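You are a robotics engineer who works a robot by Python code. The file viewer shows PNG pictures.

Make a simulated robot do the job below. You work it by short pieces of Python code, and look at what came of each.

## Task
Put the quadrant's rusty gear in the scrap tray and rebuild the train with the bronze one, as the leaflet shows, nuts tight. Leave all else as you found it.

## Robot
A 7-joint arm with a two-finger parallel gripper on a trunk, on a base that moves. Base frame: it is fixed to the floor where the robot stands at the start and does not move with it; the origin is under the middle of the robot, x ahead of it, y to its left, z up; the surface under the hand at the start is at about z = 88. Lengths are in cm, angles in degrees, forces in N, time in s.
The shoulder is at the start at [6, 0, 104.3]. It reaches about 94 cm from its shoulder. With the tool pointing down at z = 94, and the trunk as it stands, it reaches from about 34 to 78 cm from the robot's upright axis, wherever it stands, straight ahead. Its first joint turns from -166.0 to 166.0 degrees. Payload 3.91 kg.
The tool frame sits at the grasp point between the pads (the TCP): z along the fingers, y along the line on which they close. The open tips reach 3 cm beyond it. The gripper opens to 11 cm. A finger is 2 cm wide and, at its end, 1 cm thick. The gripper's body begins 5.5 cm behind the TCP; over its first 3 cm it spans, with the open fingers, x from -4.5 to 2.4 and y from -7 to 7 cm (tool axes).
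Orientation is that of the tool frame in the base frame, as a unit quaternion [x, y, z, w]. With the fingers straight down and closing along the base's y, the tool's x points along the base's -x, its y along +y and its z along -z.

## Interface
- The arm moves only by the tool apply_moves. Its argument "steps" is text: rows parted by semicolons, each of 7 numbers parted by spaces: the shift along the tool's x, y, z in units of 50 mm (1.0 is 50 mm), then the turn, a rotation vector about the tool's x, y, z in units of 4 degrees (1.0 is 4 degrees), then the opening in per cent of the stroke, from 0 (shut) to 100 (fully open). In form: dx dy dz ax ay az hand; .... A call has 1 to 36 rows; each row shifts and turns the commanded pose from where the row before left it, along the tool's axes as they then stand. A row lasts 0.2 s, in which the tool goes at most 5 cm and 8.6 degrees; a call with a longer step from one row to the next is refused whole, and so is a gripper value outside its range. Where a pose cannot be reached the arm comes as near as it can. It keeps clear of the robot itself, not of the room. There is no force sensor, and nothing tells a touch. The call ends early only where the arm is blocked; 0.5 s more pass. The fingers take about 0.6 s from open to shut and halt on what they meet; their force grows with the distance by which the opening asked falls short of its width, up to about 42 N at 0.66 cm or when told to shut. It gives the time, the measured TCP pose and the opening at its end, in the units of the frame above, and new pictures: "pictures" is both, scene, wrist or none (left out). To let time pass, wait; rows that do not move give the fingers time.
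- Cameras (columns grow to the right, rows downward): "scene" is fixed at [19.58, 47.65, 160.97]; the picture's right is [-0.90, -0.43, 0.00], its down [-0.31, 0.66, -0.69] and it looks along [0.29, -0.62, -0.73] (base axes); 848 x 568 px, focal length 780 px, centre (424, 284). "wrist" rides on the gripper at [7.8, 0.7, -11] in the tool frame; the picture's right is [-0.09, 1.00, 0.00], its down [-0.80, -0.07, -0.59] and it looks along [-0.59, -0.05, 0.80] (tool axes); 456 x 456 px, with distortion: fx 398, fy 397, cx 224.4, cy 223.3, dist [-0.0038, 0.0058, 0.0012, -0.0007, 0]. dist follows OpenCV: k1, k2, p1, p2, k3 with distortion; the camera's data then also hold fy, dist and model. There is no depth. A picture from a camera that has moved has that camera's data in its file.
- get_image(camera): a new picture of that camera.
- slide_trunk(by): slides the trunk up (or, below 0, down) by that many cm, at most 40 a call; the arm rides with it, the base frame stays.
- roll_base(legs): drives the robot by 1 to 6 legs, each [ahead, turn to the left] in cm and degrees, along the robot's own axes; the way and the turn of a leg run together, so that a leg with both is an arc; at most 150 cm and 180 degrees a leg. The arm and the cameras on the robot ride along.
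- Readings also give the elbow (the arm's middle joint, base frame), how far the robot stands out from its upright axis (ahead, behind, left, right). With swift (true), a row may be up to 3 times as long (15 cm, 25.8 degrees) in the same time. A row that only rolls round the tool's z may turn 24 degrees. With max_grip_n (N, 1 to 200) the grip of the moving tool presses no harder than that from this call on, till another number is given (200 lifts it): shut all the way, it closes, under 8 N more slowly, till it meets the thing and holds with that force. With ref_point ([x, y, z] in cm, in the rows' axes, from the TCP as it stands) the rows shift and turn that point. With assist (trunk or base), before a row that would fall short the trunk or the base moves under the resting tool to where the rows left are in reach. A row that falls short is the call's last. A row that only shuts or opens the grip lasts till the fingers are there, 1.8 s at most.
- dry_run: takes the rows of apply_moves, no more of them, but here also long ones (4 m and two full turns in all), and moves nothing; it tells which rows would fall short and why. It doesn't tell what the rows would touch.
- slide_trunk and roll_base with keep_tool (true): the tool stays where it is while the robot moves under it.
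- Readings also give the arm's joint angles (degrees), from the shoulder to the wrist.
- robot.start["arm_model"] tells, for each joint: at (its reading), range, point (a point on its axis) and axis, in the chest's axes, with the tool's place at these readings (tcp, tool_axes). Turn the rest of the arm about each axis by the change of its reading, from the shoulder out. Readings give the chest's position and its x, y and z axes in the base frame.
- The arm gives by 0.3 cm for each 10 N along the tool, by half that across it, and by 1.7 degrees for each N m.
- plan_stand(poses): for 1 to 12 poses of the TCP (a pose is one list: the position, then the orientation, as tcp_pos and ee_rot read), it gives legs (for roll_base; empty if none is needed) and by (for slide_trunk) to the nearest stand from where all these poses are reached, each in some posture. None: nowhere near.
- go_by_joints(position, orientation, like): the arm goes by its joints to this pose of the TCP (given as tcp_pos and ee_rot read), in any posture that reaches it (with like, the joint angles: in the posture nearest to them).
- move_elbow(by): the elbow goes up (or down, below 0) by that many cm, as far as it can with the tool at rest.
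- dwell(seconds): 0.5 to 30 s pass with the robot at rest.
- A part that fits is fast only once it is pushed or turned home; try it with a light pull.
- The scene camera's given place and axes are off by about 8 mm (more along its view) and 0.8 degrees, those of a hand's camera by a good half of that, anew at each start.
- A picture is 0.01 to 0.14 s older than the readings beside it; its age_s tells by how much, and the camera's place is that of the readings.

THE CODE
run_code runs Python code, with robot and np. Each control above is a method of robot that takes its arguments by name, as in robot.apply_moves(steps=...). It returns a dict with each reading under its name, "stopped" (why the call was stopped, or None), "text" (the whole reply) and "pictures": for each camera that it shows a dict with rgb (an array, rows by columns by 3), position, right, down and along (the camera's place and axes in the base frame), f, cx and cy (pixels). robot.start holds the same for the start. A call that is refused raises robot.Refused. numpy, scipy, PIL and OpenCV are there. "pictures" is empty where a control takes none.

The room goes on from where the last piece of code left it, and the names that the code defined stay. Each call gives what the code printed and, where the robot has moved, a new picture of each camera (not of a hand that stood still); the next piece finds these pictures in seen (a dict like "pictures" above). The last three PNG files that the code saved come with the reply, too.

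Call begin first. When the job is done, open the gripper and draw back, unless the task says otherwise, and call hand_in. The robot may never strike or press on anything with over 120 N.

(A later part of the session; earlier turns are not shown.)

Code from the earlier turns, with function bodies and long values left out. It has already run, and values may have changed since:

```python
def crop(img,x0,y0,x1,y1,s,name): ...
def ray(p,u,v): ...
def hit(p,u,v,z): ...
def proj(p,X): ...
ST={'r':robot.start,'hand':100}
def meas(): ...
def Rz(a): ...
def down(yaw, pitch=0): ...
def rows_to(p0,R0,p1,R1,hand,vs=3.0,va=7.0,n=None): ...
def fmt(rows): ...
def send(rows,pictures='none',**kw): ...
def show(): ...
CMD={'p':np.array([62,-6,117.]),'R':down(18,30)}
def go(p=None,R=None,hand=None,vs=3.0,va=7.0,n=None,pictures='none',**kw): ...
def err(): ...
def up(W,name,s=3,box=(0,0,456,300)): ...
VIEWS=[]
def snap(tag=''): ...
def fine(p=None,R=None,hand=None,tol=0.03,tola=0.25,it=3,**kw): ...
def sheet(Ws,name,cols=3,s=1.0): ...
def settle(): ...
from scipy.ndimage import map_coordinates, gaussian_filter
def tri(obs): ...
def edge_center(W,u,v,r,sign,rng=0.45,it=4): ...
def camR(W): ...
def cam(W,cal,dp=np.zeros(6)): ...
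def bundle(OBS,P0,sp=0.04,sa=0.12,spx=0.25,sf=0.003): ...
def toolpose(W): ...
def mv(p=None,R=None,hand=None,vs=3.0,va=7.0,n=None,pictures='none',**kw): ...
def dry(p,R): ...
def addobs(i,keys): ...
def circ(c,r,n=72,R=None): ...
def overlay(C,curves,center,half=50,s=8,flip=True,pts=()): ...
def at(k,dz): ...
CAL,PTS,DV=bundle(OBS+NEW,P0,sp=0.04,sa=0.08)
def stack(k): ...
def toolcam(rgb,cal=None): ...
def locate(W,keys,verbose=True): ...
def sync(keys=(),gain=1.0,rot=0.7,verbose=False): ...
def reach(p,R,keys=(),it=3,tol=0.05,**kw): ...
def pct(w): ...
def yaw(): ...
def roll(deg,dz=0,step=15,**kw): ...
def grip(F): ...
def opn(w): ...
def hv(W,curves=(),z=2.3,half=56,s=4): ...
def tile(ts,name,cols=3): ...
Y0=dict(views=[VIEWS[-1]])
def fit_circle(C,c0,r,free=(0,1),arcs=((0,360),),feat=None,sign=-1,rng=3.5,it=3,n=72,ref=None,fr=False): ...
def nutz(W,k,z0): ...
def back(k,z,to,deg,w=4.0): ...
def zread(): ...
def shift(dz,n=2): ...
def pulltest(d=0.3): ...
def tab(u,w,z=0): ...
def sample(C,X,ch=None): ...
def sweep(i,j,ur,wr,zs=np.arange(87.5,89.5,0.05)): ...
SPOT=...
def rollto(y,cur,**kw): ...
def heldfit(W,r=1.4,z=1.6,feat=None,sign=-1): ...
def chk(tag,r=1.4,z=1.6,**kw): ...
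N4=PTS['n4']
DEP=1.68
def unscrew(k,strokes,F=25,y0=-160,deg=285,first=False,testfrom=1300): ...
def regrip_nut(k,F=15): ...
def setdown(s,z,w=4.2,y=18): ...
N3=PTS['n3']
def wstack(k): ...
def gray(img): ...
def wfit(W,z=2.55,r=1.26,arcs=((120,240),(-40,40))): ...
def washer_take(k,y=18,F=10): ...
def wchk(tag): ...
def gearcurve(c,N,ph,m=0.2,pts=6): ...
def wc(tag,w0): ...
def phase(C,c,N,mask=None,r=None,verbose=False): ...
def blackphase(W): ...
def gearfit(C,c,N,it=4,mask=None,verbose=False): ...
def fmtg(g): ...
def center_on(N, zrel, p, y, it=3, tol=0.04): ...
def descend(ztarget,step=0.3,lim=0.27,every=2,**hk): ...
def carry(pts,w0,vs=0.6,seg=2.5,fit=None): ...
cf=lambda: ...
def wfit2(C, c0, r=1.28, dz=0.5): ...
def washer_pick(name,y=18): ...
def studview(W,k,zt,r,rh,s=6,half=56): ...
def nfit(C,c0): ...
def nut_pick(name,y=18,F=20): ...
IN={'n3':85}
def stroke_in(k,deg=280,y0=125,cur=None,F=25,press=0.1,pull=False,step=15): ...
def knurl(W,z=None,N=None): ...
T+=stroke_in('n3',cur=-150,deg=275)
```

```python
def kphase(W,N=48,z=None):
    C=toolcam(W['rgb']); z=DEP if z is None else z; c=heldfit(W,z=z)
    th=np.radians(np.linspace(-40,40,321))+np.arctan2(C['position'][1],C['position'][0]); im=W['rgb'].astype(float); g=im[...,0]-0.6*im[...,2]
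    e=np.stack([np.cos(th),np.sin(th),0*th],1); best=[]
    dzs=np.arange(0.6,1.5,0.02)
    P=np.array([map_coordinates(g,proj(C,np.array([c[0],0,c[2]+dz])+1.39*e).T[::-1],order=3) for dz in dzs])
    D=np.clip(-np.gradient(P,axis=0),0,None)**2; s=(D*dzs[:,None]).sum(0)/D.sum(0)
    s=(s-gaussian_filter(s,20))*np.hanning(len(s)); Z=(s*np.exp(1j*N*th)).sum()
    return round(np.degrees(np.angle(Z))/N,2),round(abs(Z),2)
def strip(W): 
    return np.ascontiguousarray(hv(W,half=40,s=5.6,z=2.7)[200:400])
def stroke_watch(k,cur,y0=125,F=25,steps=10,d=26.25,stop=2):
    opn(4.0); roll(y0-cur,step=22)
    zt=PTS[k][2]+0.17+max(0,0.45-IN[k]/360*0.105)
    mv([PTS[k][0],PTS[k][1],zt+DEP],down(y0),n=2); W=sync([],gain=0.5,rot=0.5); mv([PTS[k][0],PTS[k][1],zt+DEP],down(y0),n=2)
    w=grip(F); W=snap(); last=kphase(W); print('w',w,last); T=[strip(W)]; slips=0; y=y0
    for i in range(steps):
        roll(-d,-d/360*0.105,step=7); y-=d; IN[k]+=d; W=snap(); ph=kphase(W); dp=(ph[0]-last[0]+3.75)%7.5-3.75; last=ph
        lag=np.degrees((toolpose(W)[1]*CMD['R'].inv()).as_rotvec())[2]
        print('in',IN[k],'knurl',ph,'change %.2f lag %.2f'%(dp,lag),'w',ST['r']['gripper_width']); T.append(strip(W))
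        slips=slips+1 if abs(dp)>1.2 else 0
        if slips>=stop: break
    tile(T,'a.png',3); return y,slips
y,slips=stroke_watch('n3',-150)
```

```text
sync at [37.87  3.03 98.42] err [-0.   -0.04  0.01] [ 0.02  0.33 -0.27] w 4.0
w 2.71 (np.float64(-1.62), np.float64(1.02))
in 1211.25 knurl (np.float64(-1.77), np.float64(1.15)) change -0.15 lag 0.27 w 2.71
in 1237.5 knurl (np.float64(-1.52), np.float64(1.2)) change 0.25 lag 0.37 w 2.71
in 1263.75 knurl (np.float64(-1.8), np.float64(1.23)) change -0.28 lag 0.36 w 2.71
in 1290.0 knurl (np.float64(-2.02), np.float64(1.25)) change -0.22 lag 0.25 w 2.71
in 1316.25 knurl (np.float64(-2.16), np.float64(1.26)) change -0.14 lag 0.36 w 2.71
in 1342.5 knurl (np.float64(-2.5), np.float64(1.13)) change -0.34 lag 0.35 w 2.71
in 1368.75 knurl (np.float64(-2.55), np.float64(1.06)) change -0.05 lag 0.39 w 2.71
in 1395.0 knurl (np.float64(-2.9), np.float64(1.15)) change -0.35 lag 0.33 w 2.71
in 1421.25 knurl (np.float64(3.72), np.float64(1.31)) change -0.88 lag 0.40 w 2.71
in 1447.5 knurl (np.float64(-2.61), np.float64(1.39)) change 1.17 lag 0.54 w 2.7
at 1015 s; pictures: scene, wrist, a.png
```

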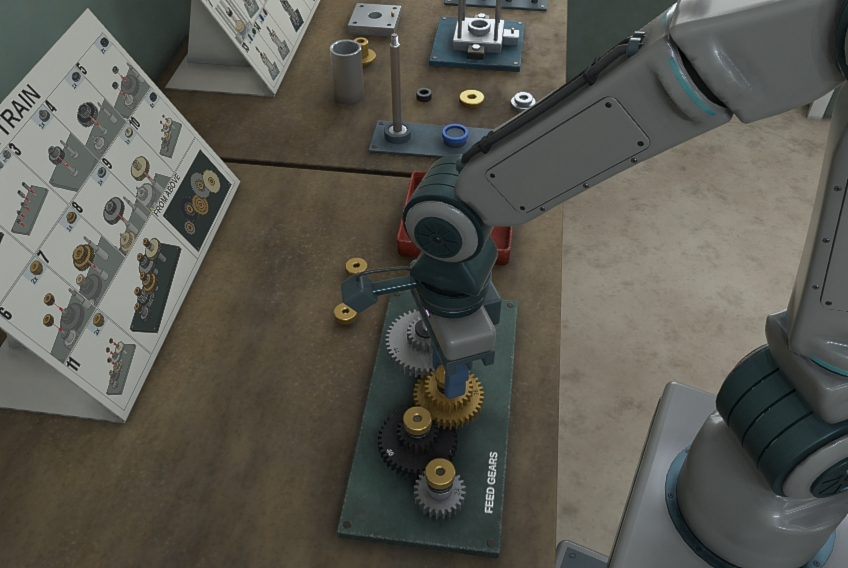

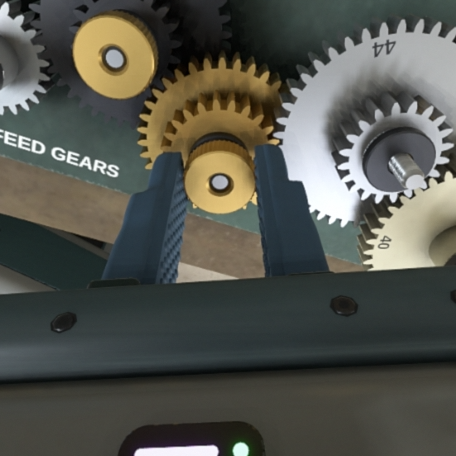

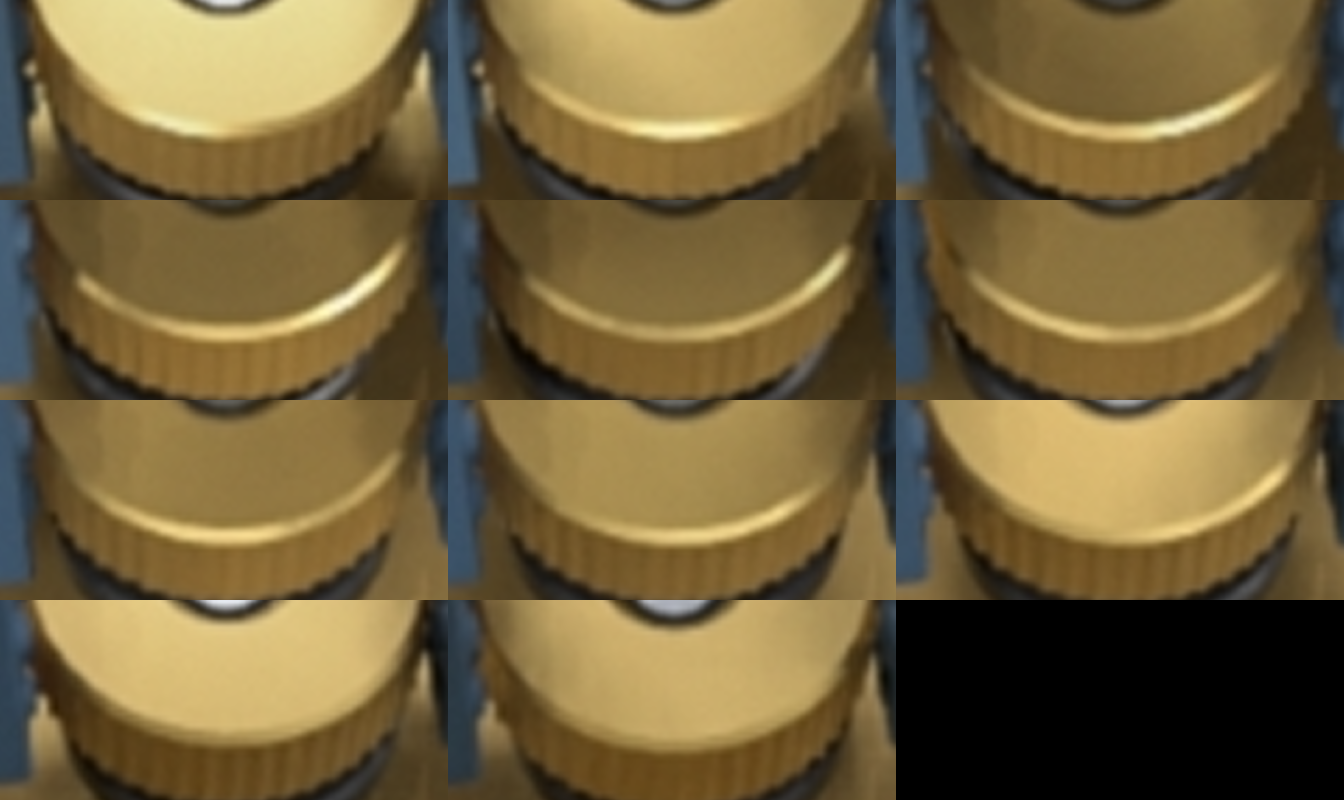

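```python
y,slips=stroke_watch('n3',y,y0=60,steps=8,d=11.25,stop=4)
```

```text
sync at [37.91  3.08 98.46] err [0.04 0.01 0.13] [ 0.17 -0.1   0.08] w 4.0
w 2.69 (np.float64(-0.8), np.float64(1.39))
in 1458.75 knurl (np.float64(-0.73), np.float64(1.37)) change 0.07 lag 0.52 w 2.69
in 1470.0 knurl (np.float64(-2.33), np.float64(1.36)) change -1.60 lag 0.44 w 2.72
in 1481.25 knurl (np.float64(-2.66), np.float64(1.2)) change -0.33 lag 0.35 w 2.73
in 1492.5 knurl (np.float64(1.82), np.float64(1.51)) change -3.02 lag 0.61 w 2.68
in 1503.75 knurl (np.float64(-1.1), np.float64(1.4)) change -2.92 lag 0.55 w 2.68
in 1515.0 knurl (np.float64(3.36), np.float64(1.39)) change -3.04 lag 0.67 w 2.7
in 1526.25 knurl (np.float64(0.87), np.float64(1.3)) change -2.49 lag 0.70 w 2.7
at 1026 s; pictures: scene, wrist, a.png
```

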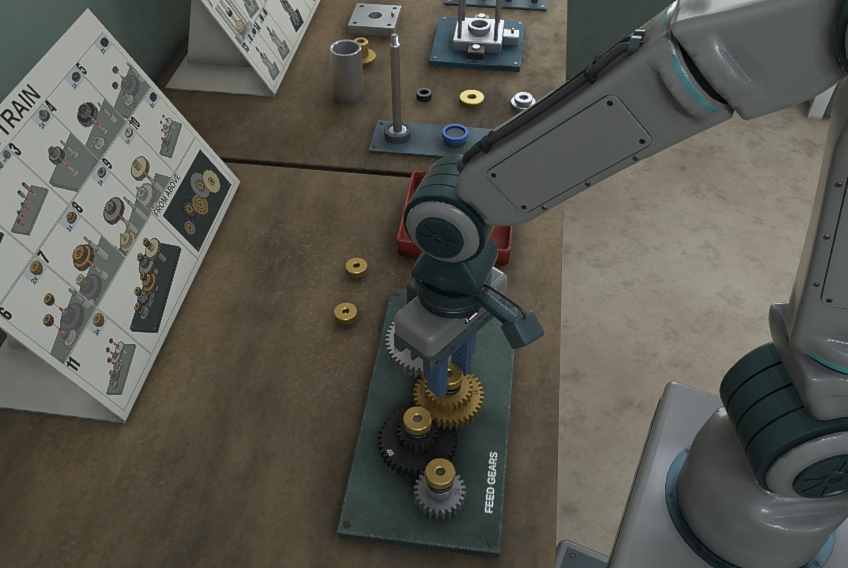

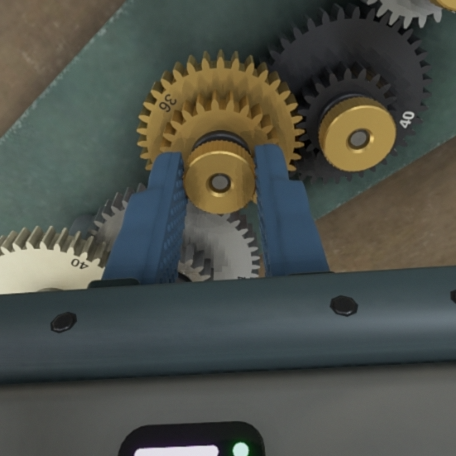

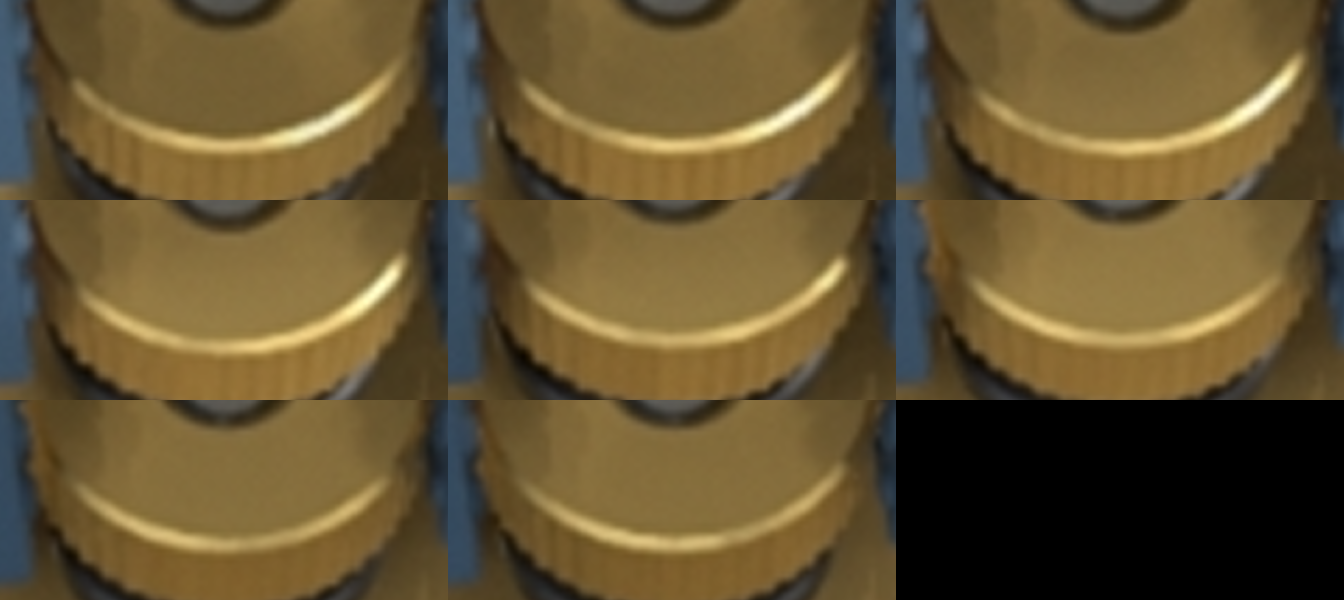

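```python
def snug(k,cur,y0=45,steps=30,d=3.0):
    opn(4.0); roll(y0-cur,step=22); zt=PTS[k][2]+0.17
    mv([PTS[k][0],PTS[k][1],zt+DEP-0.05],down(y0),n=2); sync([],gain=0.6,rot=0.6); mv([PTS[k][0],PTS[k][1],zt+DEP-0.05],down(y0),n=2)
    w=grip(200); last=kphase(snap()); y=y0; log=[]
    for i in range(steps):
        roll(-d,step=1.5); y-=d; W=snap(); ph=kphase(W); dp=(ph[0]-last[0]+5.5)%7.5-5.5; last=ph
        lag=np.degrees((toolpose(W)[1]*CMD['R'].inv()).as_rotvec())[2]; log.append((d+dp,lag))
        if len(log)>=10 and sum(l[0] for l in log[-8:])<1.5: break
    print('nut followed',np.round([l[0] for l in log],1),'total %.1f'%sum(l[0] for l in log)); print('lag',np.round([l[1] for l in log],2)); return y
y=snug('n3',y)
opn(4.0); W=sync(); tile([hv(W,s=6)],'a.png',1)
```

```text
sync at [37.88  3.15 98.47] err [0.01 0.08 0.21] [ 0.09 -0.01 -0.  ] w 3.99
nut followed [3.  3.1 2.9 3.  2.9 3.  3.  2.8 2.1 2.8 0.8 1.2 1.  1.1 0.8 0.8 1.7 0.5 0.9 0.3 0.8 0.7 0.5 1.  0.8 0.5 0.8 0.9 0.8 1.1] total 45.5
lag [0.95 1.09 0.93 0.98 1.05 0.89 0.81 0.99 0.95 1.23 1.02 1.02 1.   1.26 1.34 0.56 1.04 0.85 1.05 0.62 0.6  0.84 0.61 0.84 0.7  0.72 0.9  1.09 1.01
 0.94]
sync at [37.83  2.89 98.26] err [-0.04 -0.18  0.01] [-0.27  0.16  0.15] w 4.1
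at 1052 s; pictures: scene, wrist, a.png
```

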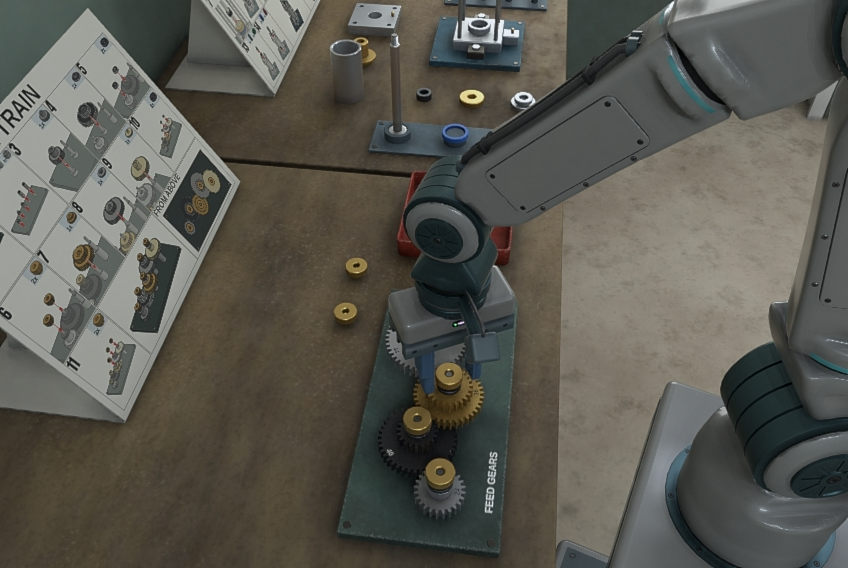

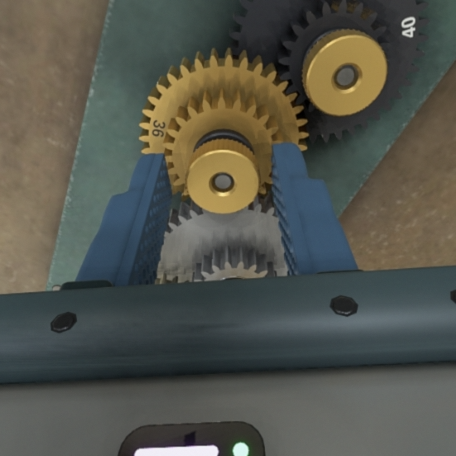

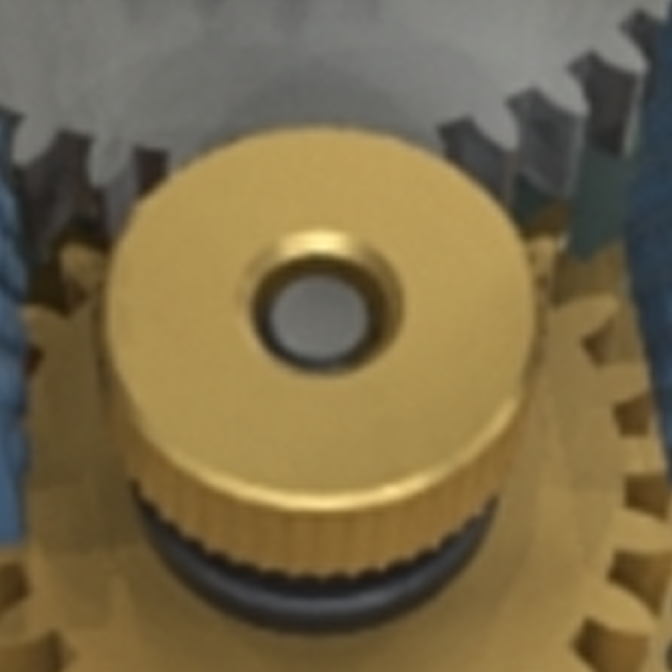

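```python
i0=[i for i,V in enumerate(VIEWS) if V is Y0['views'][0]][0]
print('first loosening',[(kphase(VIEWS[i],z=1.9)) for i in range(i0,i0+7)])
def recess(W,P):
    """height of the nut's top face above the stud tip"""
    C=cam(W,CAL,W.get('dp',np.zeros(6))); u,v=proj(C,P)[0]; d=(P-C['position'])@C['along']
    u,v,r,e=edge_center(W,u,v,398/d*0.29,-1,rng=0.5,it=6); tip=hit(C,u,v,P[2])
    def ft(im): return im[...,0]-im[...,2]
    c,_,e1=fit_circle(C,tip+[0,0,-0.8],1.4,free=(2,),arcs=((-35,35),),feat=lambda im:im[...,0]-0.6*im[...,2],sign=-1,rng=4)
    return round(c[2]-tip[2],3),round(e,2),round(e1,2)
for i,k in ((8,'n3'),(12,'n3'),(5,'n3'),(10,'n5'),(9,'n4'),(7,'n4'),(i0,'n5')): print('as found',i,k,recess(VIEWS[i],PTS[k]))
cands=[i for i,V in enumerate(VIEWS) if np.linalg.norm(V['tcp']-[37.87,3.07,98.3])<0.25 and i<130]
for i in cands[:4]: print('as found n3',i,recess(VIEWS[i],PTS['n3']))
print('now',recess(W,PTS['n3']))
roll(-100,step=20); W=sync(); print('now',recess(W,PTS['n3'])); y=-145
tile([hv(VIEWS[cands[2]],s=6),hv(W,s=6)],'a.png',2)
```

```text
first loosening [(np.float64(2.09), np.float64(1.4)), (np.float64(2.38), np.float64(1.6)), (np.float64(-3.36), np.float64(1.46)), (np.float64(-0.56), np.float64(1.58)), (np.float64(-0.12), np.float64(1.53)), (np.float64(-0.02), np.float64(1.41)), (np.float64(0.17), np.float64(1.44))]
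as found 8 n3 (np.float64(-0.773), np.float64(0.09), np.float64(0.0))
as found 12 n3 (np.float64(-0.784), np.float64(0.06), np.float64(0.0))
as found 5 n3 (np.float64(-0.82), np.float64(0.05), np.float64(0.02))
as found 10 n5 (np.float64(-0.817), np.float64(0.06), np.float64(0.03))
as found 9 n4 (np.float64(-0.761), np.float64(0.07), np.float64(0.0))
as found 7 n4 (np.float64(-0.803), np.float64(0.05), np.float64(0.1))
as found 29 n5 (np.float64(-0.788), np.float64(0.05), np.float64(0.2))
as found n3 123 (np.float64(-0.799), np.float64(0.06), np.float64(0.2))
as found n3 124 (np.float64(-0.803), np.float64(0.06), np.float64(0.19))
as found n3 125 (np.float64(-0.762), np.float64(0.06), np.float64(0.0))
as found n3 126 (np.float64(-0.716), np.float64(0.07), np.float64(0.2))
now (np.float64(-0.801), np.float64(0.07), np.float64(0.2))
sync at [37.83  2.9  98.24] err [ 0.01  0.01 -0.03] [ 0.15 -0.4   0.09] w 4.1
now (np.float64(-0.793), np.float64(0.04), np.float64(0.2))
at 1054 s; pictures: scene, wrist, a.png
```

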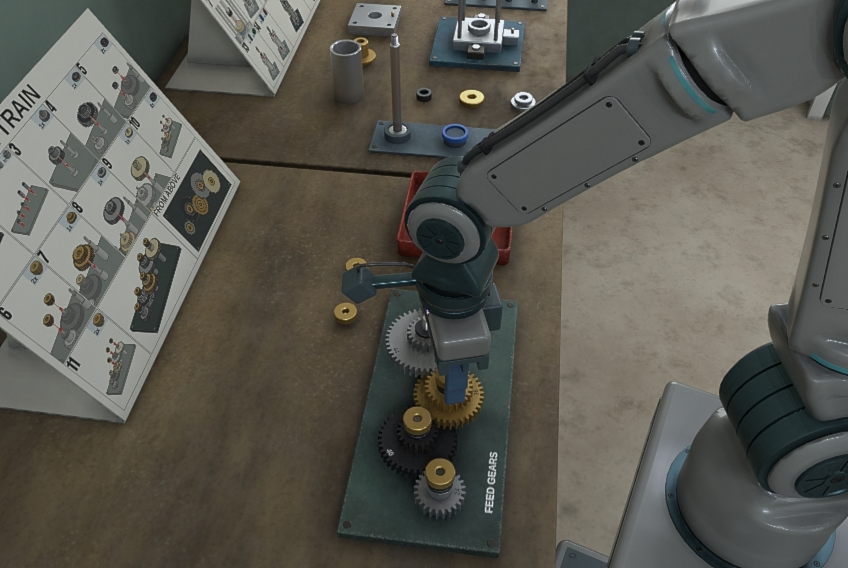

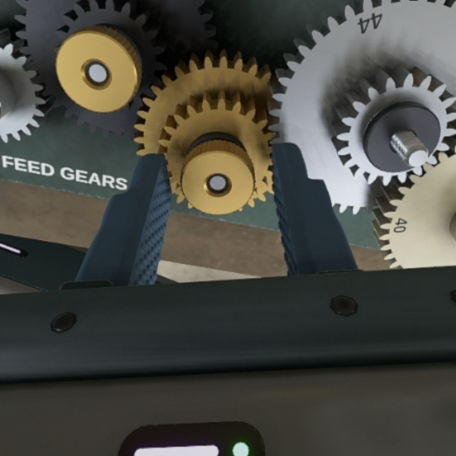

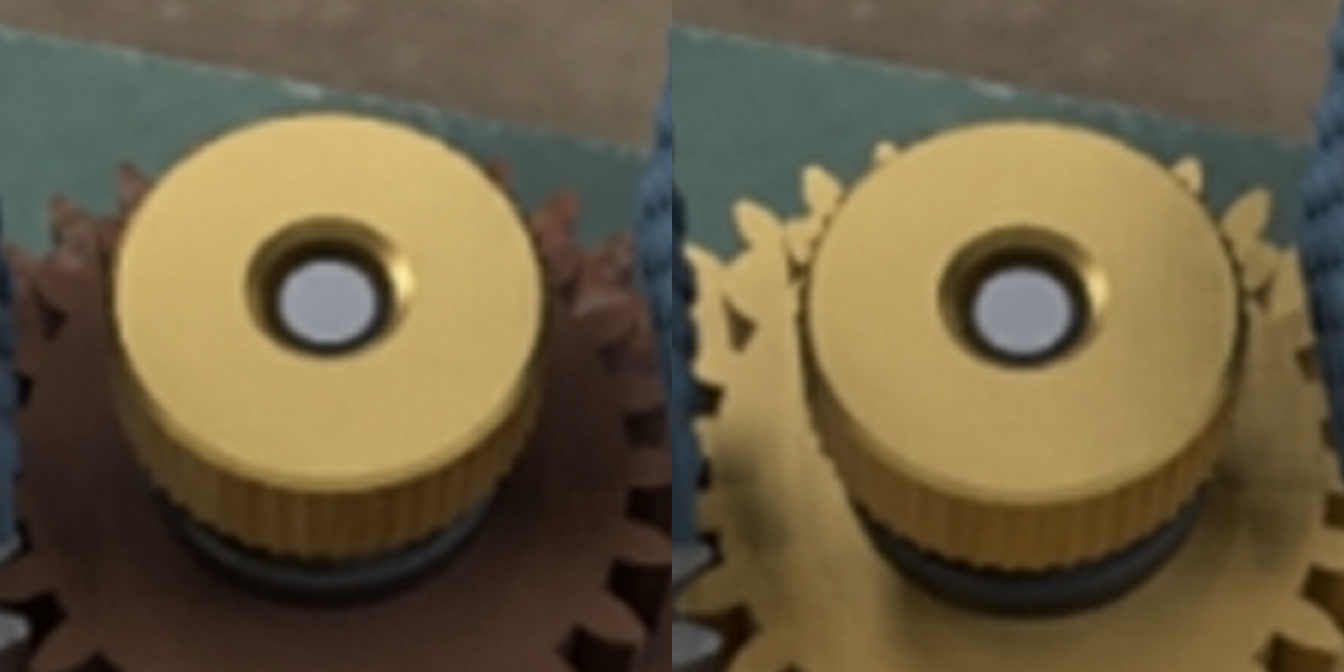

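```python
y=snug('n3',y,y0=45,steps=16)
opn(4.0)
```

```text
sync at [37.91  3.15 98.3 ] err [0.04 0.08 0.05] [-0.06  0.06  0.39] w 4.1
nut followed [1.5 0.8 0.8 1.1 1.  0.3 1.5 1.3 0.3 0.6 0.5 0.7 0.5 1.  0.3 0.8] total 13.0
lag [0.68 0.53 0.23 0.37 0.82 0.49 0.69 0.81 0.46 0.08 0.09 0.36 0.39 0.62 0.24 0.51]
at 1071 s; pictures: scene, wrist
```

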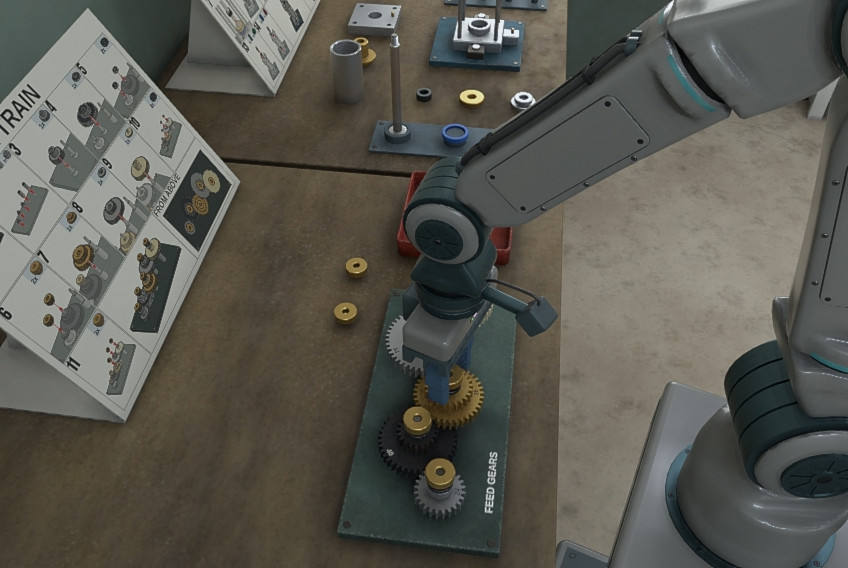

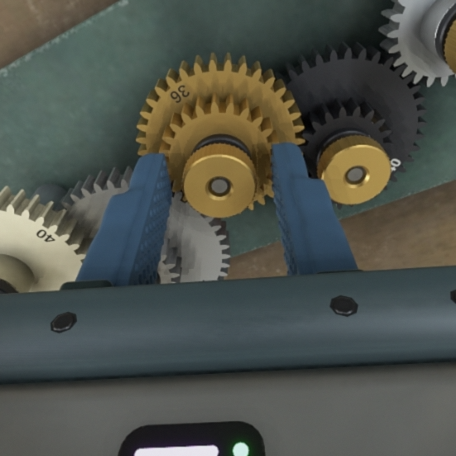

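```python
def kscan(W,z=DEP):
    C=toolcam(W['rgb']); c=heldfit(W,z=z)
    th=np.radians(np.linspace(-55,55,441))+np.arctan2(C['position'][1],C['position'][0]); im=W['rgb'].astype(float); g=im[...,0]-0.6*im[...,2]
    e=np.stack([np.cos(th),np.sin(th),0*th],1); dzs=np.arange(0.6,1.5,0.02)
    P=np.array([map_coordinates(g,proj(C,np.array([c[0],0,c[2]+dz])+1.39*e).T[::-1],order=3) for dz in dzs])
    D=np.clip(-np.gradient(P,axis=0),0,None)**2; s=(D*dzs[:,None]).sum(0)/D.sum(0); s=(s-gaussian_filter(s,25))*np.hanning(len(s))
    Ns=np.arange(24,70,0.5); a=np.array([abs((s*np.exp(1j*n*th)).sum()) for n in Ns]); return Ns[a.argmax()],round(a.max(),2)
print([kscan(V) for V in VIEWS[-16:]])
tile([np.ascontiguousarray(hv(V,half=30,s=11,z=3.2)[330:560]) for V in VIEWS[-12:]],'a.png',2)
```

```text
[(np.float64(46.5), np.float64(2.09)), (np.float64(46.0), np.float64(2.02)), (np.float64(46.5), np.float64(1.71)), (np.float64(46.5), np.float64(1.95)), (np.float64(46.0), np.float64(2.09)), (np.float64(46.5), np.float64(1.68)), (np.float64(46.5), np.float64(1.67)), (np.float64(46.0), np.float64(1.99)), (np.float64(46.0), np.float64(1.98)), (np.float64(46.5), np.float64(1.78)), (np.float64(46.5), np.float64(1.87)), (np.float64(46.5), np.float64(2.22)), (np.float64(46.5), np.float64(1.77)), (np.float64(46.5), np.float64(1.67)), (np.float64(46.5), np.float64(2.13)), (np.float64(46.0), np.float64(1.89))]
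at 1071 s; pictures: a.png
```

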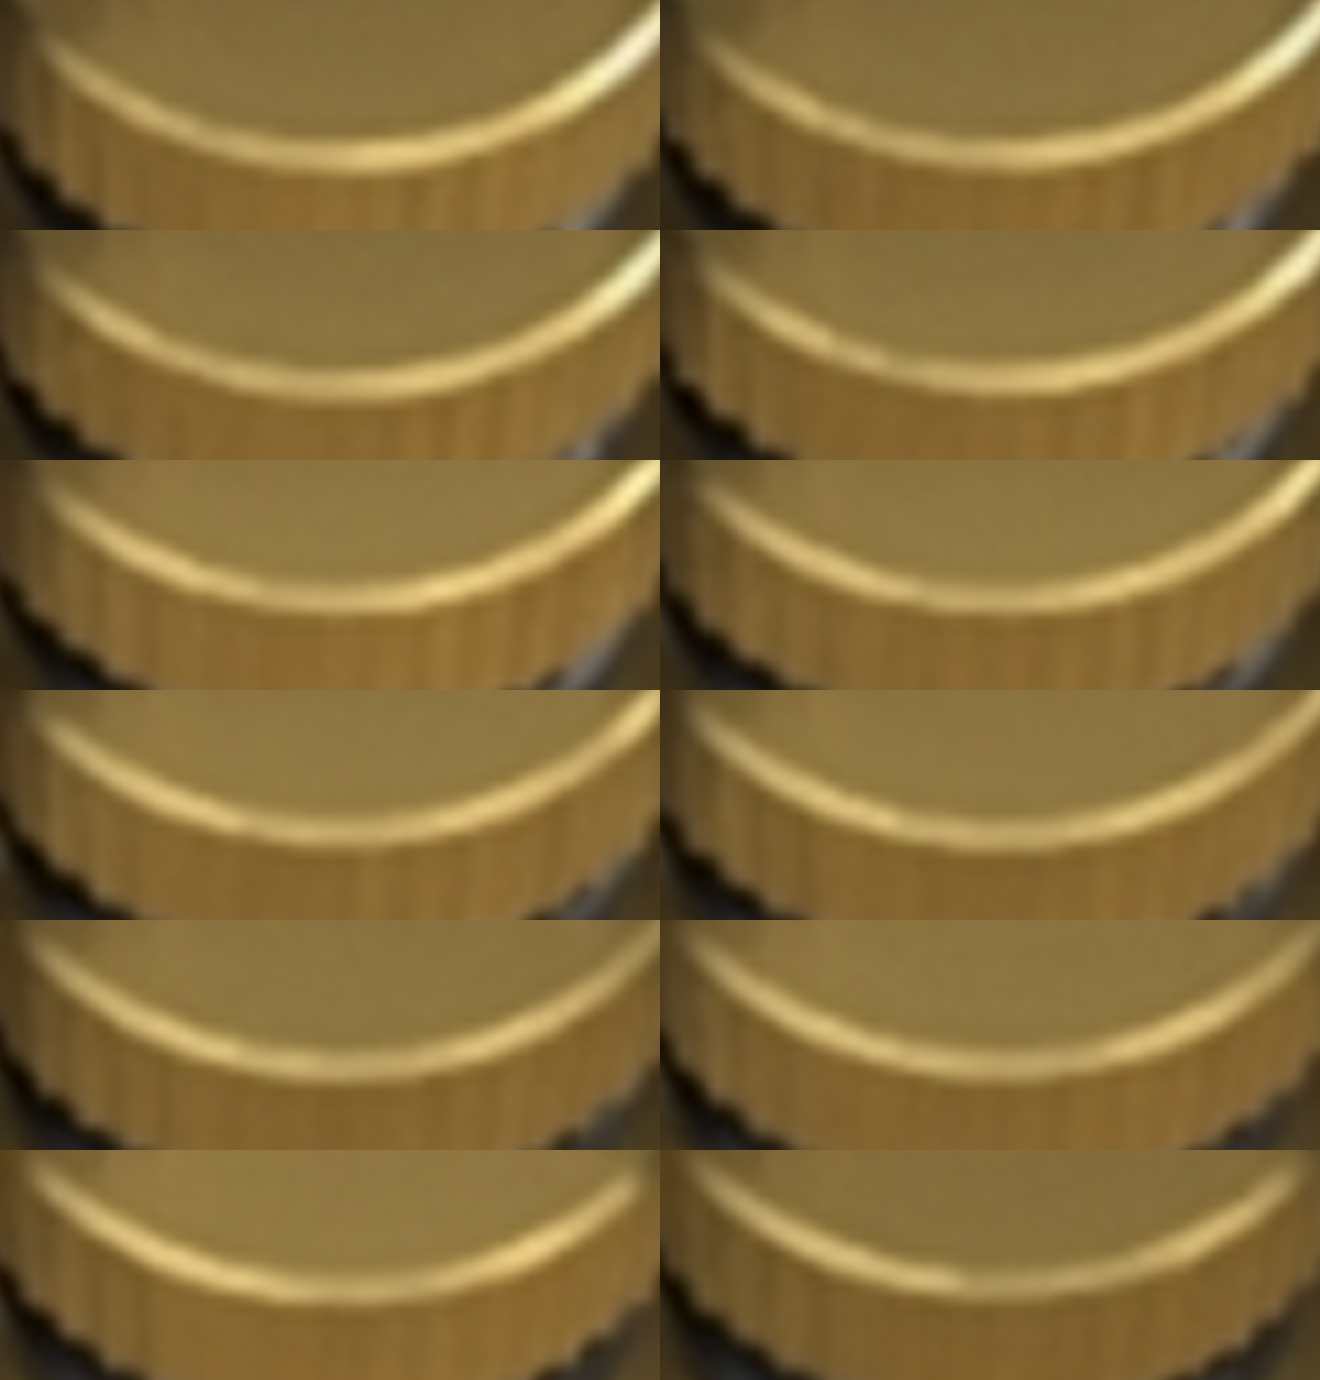

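```python
shift(3,n=3); mv([N3[0],N3[1],104],down(0))
w0,ct=nut_pick('nut4',F=15)
nf=lambda: heldfit(snap(),z=1.65)
roll(-71-18,step=8); s=SPOT['nut4']; print(nf())
carry([[s[0],s[1],93.4],[52,-3,93.6],[50.5,-2.5,102.1],[N4[0],N4[1],102.1]],w0,vs=0.7,seg=3.5,fit=nf)
tgt=N4-down(-71).apply([ct[0]+0.03,0,0])
W=reach([tgt[0],tgt[1],101.75],down(-71),['s4'],it=2,tol=0.07,vs=0.5)
shift(-0.3,n=2); W=sync(['s4'],gain=0,rot=0); print(heldfit(W,z=1.65)); print(fmtg(gearfit(toolcam(W['rgb']),[0,0,101.45-94.51],44)))
tile([studview(W,'n4',1.65,1.4,0.45)],'b.png',1)
```

```text
sync at [55.29 -5.27 93.48] err [-0.01 -0.11 -0.12] [-0.03  0.33 -0.31] w 4.21
seen [55.19 -5.22 89.68] 0.10718803696830073
sync at [55.25 -5.16 91.38] err [0.06 0.06 0.05] [ 0.31 -0.16  0.23] w 4.21
[ 0.03 -0.03  1.65] 0.12391409290170445 [55.15 -5.21 91.36]
held 2.71 [0.02 0.   1.65]
[ 0.02 -0.    1.65]
at [55.32, -5.08, 93.34] 2.71 [ 0.02 -0.01  1.65]
at [52.08, -2.89, 93.51] 2.71 [ 0.02 -0.01  1.65]
at [50.56, -2.5, 102.04] 2.71 [ 0.02 -0.01  1.65]
at [42.73, -1.55, 102.1] 2.71 [0.03 0.   1.65]
sync at [ 42.87  -1.74 101.74] err [ 0.14  0.04 -0.01] [-0.16  0.14 -0.26] w 2.71
sync at [ 42.77  -1.83 101.77] err [ 0.04 -0.05  0.02] [-0.16  0.13 -0.24] w 2.71
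sync at [ 42.68  -1.79 101.4 ] err [-0.05 -0.01 -0.05] [-0.   -0.38  0.29] w 2.71
[ 0.03 -0.    1.65]
c [-0.02 -0.01  6.94] ph 0.88 res 0.003 n 35
stud in tool [0.05 0.03 3.56]
at 1101 s; pictures: scene, wrist, a.png, b.png
```

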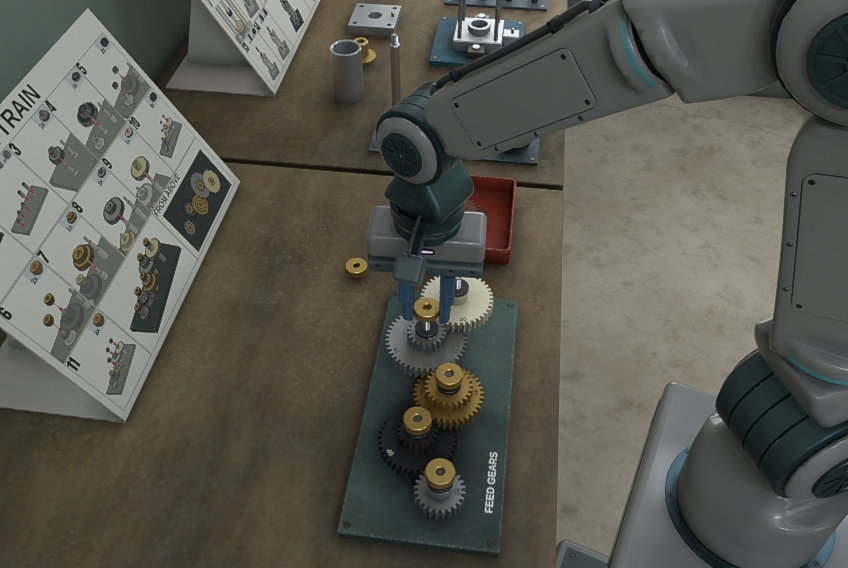

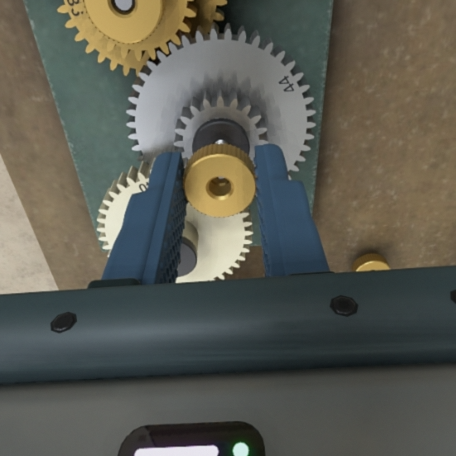

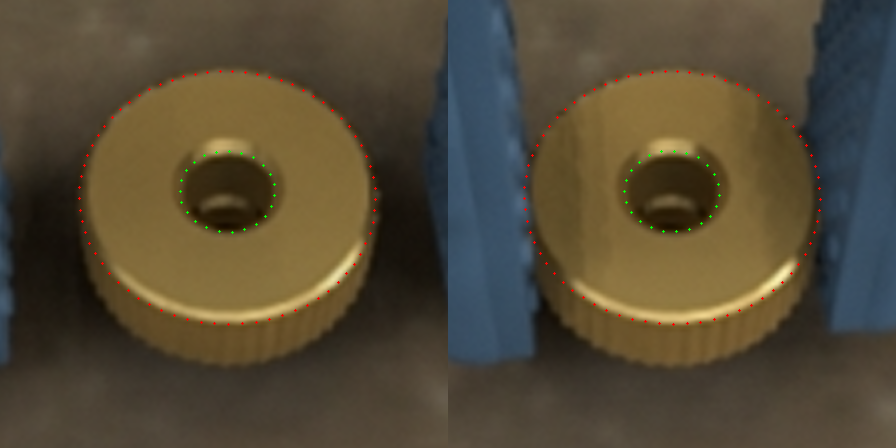

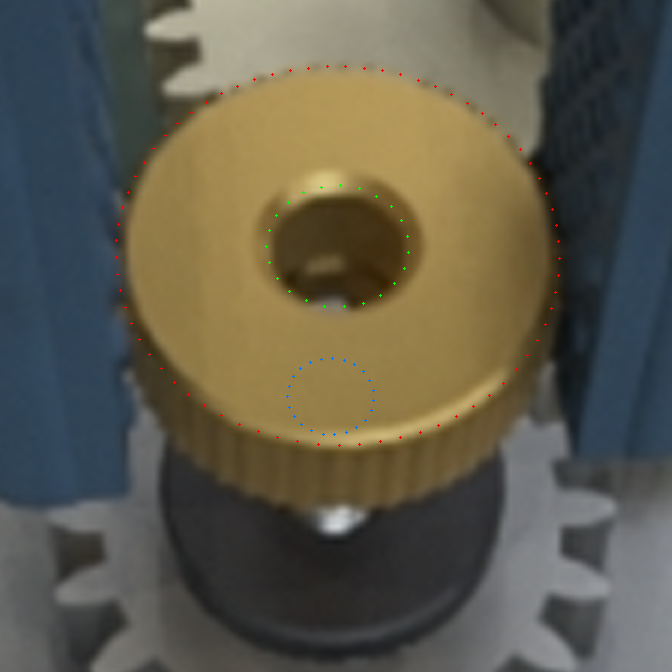

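```python
T=descend(99.85,step=0.15,lim=0.22,every=3,half=56,s=3); print(ST['r']['gripper_width'],heldfit(VIEWS[-1],z=1.65))
zc=zread()[0][2]; print('contact',zc,'expected',N4[2]+0.62+1.65)
if abs(zc-(N4[2]+0.62+1.65))<0.2:
    shift(0.05,n=1); roll(-85,dz=-0.025,step=10); err(); IN['n4']=85
    T+=stroke_in('n4',cur=-156,deg=275); T+=stroke_in('n4',cur=-150,deg=275,pull=True)
tile(T,'a.png',4)
```

```text
101.30 [-0.05  0.01 -0.05] [ 0.04 -0.28  0.32]
101.15 [-0.09  0.01 -0.14] [-0.01 -0.31  0.4 ]
101.00 [-0.05  0.07 -0.03] [ 0.04 -0.34  0.28]
100.85 [-0.04  0.07 -0.02] [ 0.1  -0.28  0.36]
100.70 [-0.1   0.13 -0.07] [ 0.13 -0.37  0.36]
100.55 [-0.08  0.01 -0.1 ] [ 0.1  -0.29  0.35]
100.40 [-0.01  0.08 -0.13] [ 0.03 -0.39  0.31]
100.25 [-0.02  0.08  0.02] [ 0.03 -0.43  0.31]
100.10 [-0.08  0.03  0.2 ] [ 0.07 -0.46  0.29]
99.95 [0.05 0.03 0.14] [ 0.07 -0.46  0.34]
99.85 [-0.05  0.04  0.17] [ 0.08 -0.49  0.32]
2.74 [-0.09 -0.01  1.65]
contact 100.02060294294708 expected 100.11029644883317
t 1110.8 tcp [42.81, -1.72, 100.0] err [0.08 0.06 0.13] [ 0.14 -0.67  0.24] w 2.74 j [-57.2, 16.0, -67.5, 126.1, 20.2, 48.8, 132.7]
sync at [ 42.7   -1.8  100.01] err [-0.01 -0.08 -0.1 ] [ 0.19 -0.07  0.14] w 4.02
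n4 before: model 98.44 seen 98.22 w 2.69 in 360 pull None [-0.05 -0.07 -0.06] [-0.41 -0.23  0.27] [-54.7, 14.4, -63.7, 126.1, 16.9, 48.3, 130.1]
sync at [ 42.59  -1.6  100.05] err [-0.12  0.13  0.01] [ 0.1  -0.16  0.29] w 3.96
n4 before: model 98.36 seen 98.31 w 2.66 in 635 pull 0.0009988469682298273 [-0.01 -0.06  0.02] [-0.39  0.13 -0.34] [-54.7, 15.1, -64.1, 125.7, 17.7, 49.0, 129.9]
at 1136 s; pictures: scene, wrist, a.png
```

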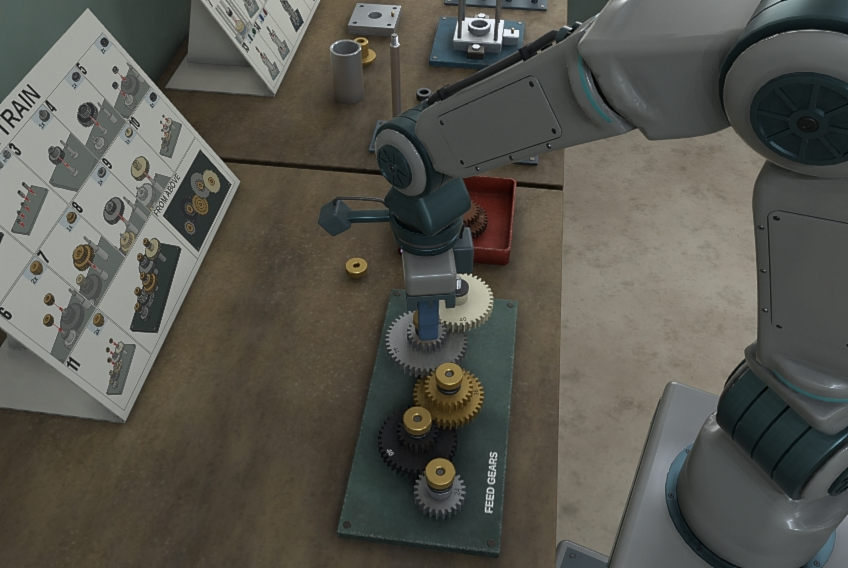

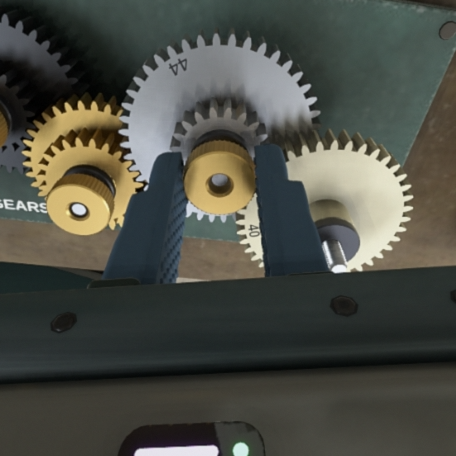

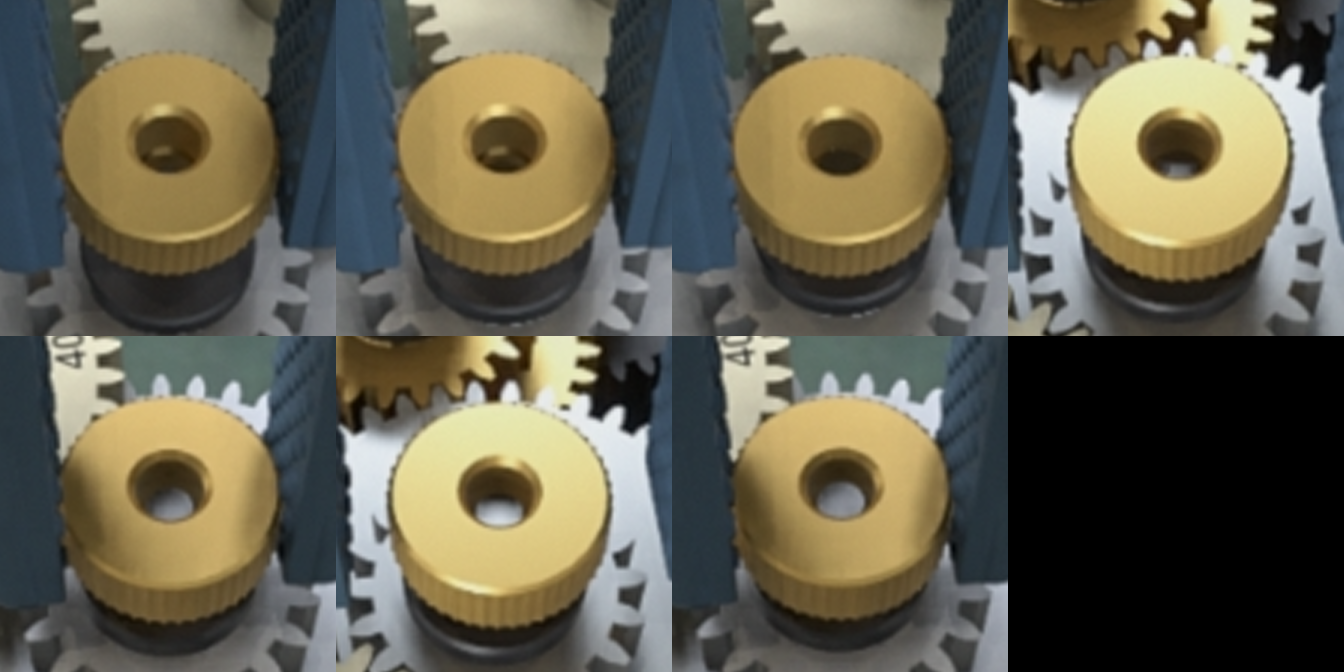

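```python
T=stroke_in('n4',cur=-150,deg=275); T+=stroke_in('n4',cur=-150,deg=275); T+=stroke_in('n4',cur=-150,deg=245)
def snug(k,cur,y0=90,steps=60,d=3.0,hold=10):
    opn(4.0); roll(y0-cur,step=22); zt=PTS[k][2]+0.17
    mv([PTS[k][0],PTS[k][1],zt+DEP-0.05],down(y0),n=2); sync([],gain=0.6,rot=0.6); mv([PTS[k][0],PTS[k][1],zt+DEP-0.05],down(y0),n=2)
    w=grip(200); last=kphase(snap(),46); y=y0; log=[]; P=360/46
    for i in range(steps):
        roll(-d,step=1.5); y-=d; W=snap(); ph=kphase(W,46); dp=(ph[0]-last[0]+5.5)%P-5.5; last=ph
        lag=np.degrees((toolpose(W)[1]*CMD['R'].inv()).as_rotvec())[2]; log.append((d+dp,lag))
        if len(log)>=hold and np.mean([l[0] for l in log[-hold:]])<1.0: break
    print('nut followed',np.round([l[0] for l in log],1),'total %.1f'%sum(l[0] for l in log)); print('lag',np.round([l[1] for l in log],2)); return y
y=snug('n4',-120)
opn(4.0); W=sync(); print(recess(W,PTS['n4'])); T.append(hv(W,s=3)); tile(T,'a.png',4)
```

```text
sync at [42.68 -1.69 99.95] err [-0.03  0.04 -0.  ] [-0.17  0.08  0.3 ] w 4.01
n4 before: model 98.28 seen 98.04 w 2.72 in 910 pull None [-0.02 -0.13  0.07] [-0.22 -0.06 -0.34] [-54.4, 14.8, -63.7, 125.8, 17.3, 48.9, 130.3]
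sync at [42.6  -1.65 99.98] err [-0.11  0.08  0.1 ] [-0.01  0.13 -0.31] w 4.0
n4 before: model 98.19 seen 98.07 w 2.72 in 1185 pull None [ 0.01 -0.04  0.16] [-0.14  0.08 -0.2 ] [-54.8, 15.2, -64.3, 125.8, 18.1, 48.9, 129.4]
sync at [42.74 -1.7  99.97] err [0.03 0.02 0.18] [ 0.21 -0.29  0.14] w 4.03
n4 before: model 98.11 seen 98.02 w 2.71 in 1430 pull None [-0.03 -0.01  0.18] [-0.16  0.04  0.  ] [-49.0, 12.9, -57.1, 125.7, 14.3, 48.2, 102.9]
sync at [42.77 -1.72 99.82] err [0.06 0.01 0.18] [-0.05 -0.02 -0.07] w 4.0
nut followed [3.  3.  2.9 3.  3.2 2.9 3.  3.1 2.8 3.1 3.  2.9 1.9 2.9 3.1 2.4 2.9 3.  2.7 2.1 1.2 0.5 0.9 0.4 0.8 1.4 2.3 2.1 0.9 1.  0.2 0.9 0.9 1.  1.2 0.7 0.5] total 73.8
lag [0.6  0.45 0.44 0.67 0.4  0.62 0.57 0.62 0.57 0.53 0.64 0.68 0.7  0.68 1.01 0.82 0.79 0.72 1.01 0.9  0.75 0.47 0.72 0.72 0.9  0.87 0.65 1.08 0.67
 0.94 0.59 0.76 0.94 0.83 1.11 0.71 0.79]
sync at [42.69 -1.73 99.79] err [-0.02 -0.01  0.15] [-0.22 -0.08  0.13] w 3.99
(np.float64(-0.8), np.float64(0.08), np.float64(0.19))
at 1204 s; pictures: scene, wrist, a.png
```

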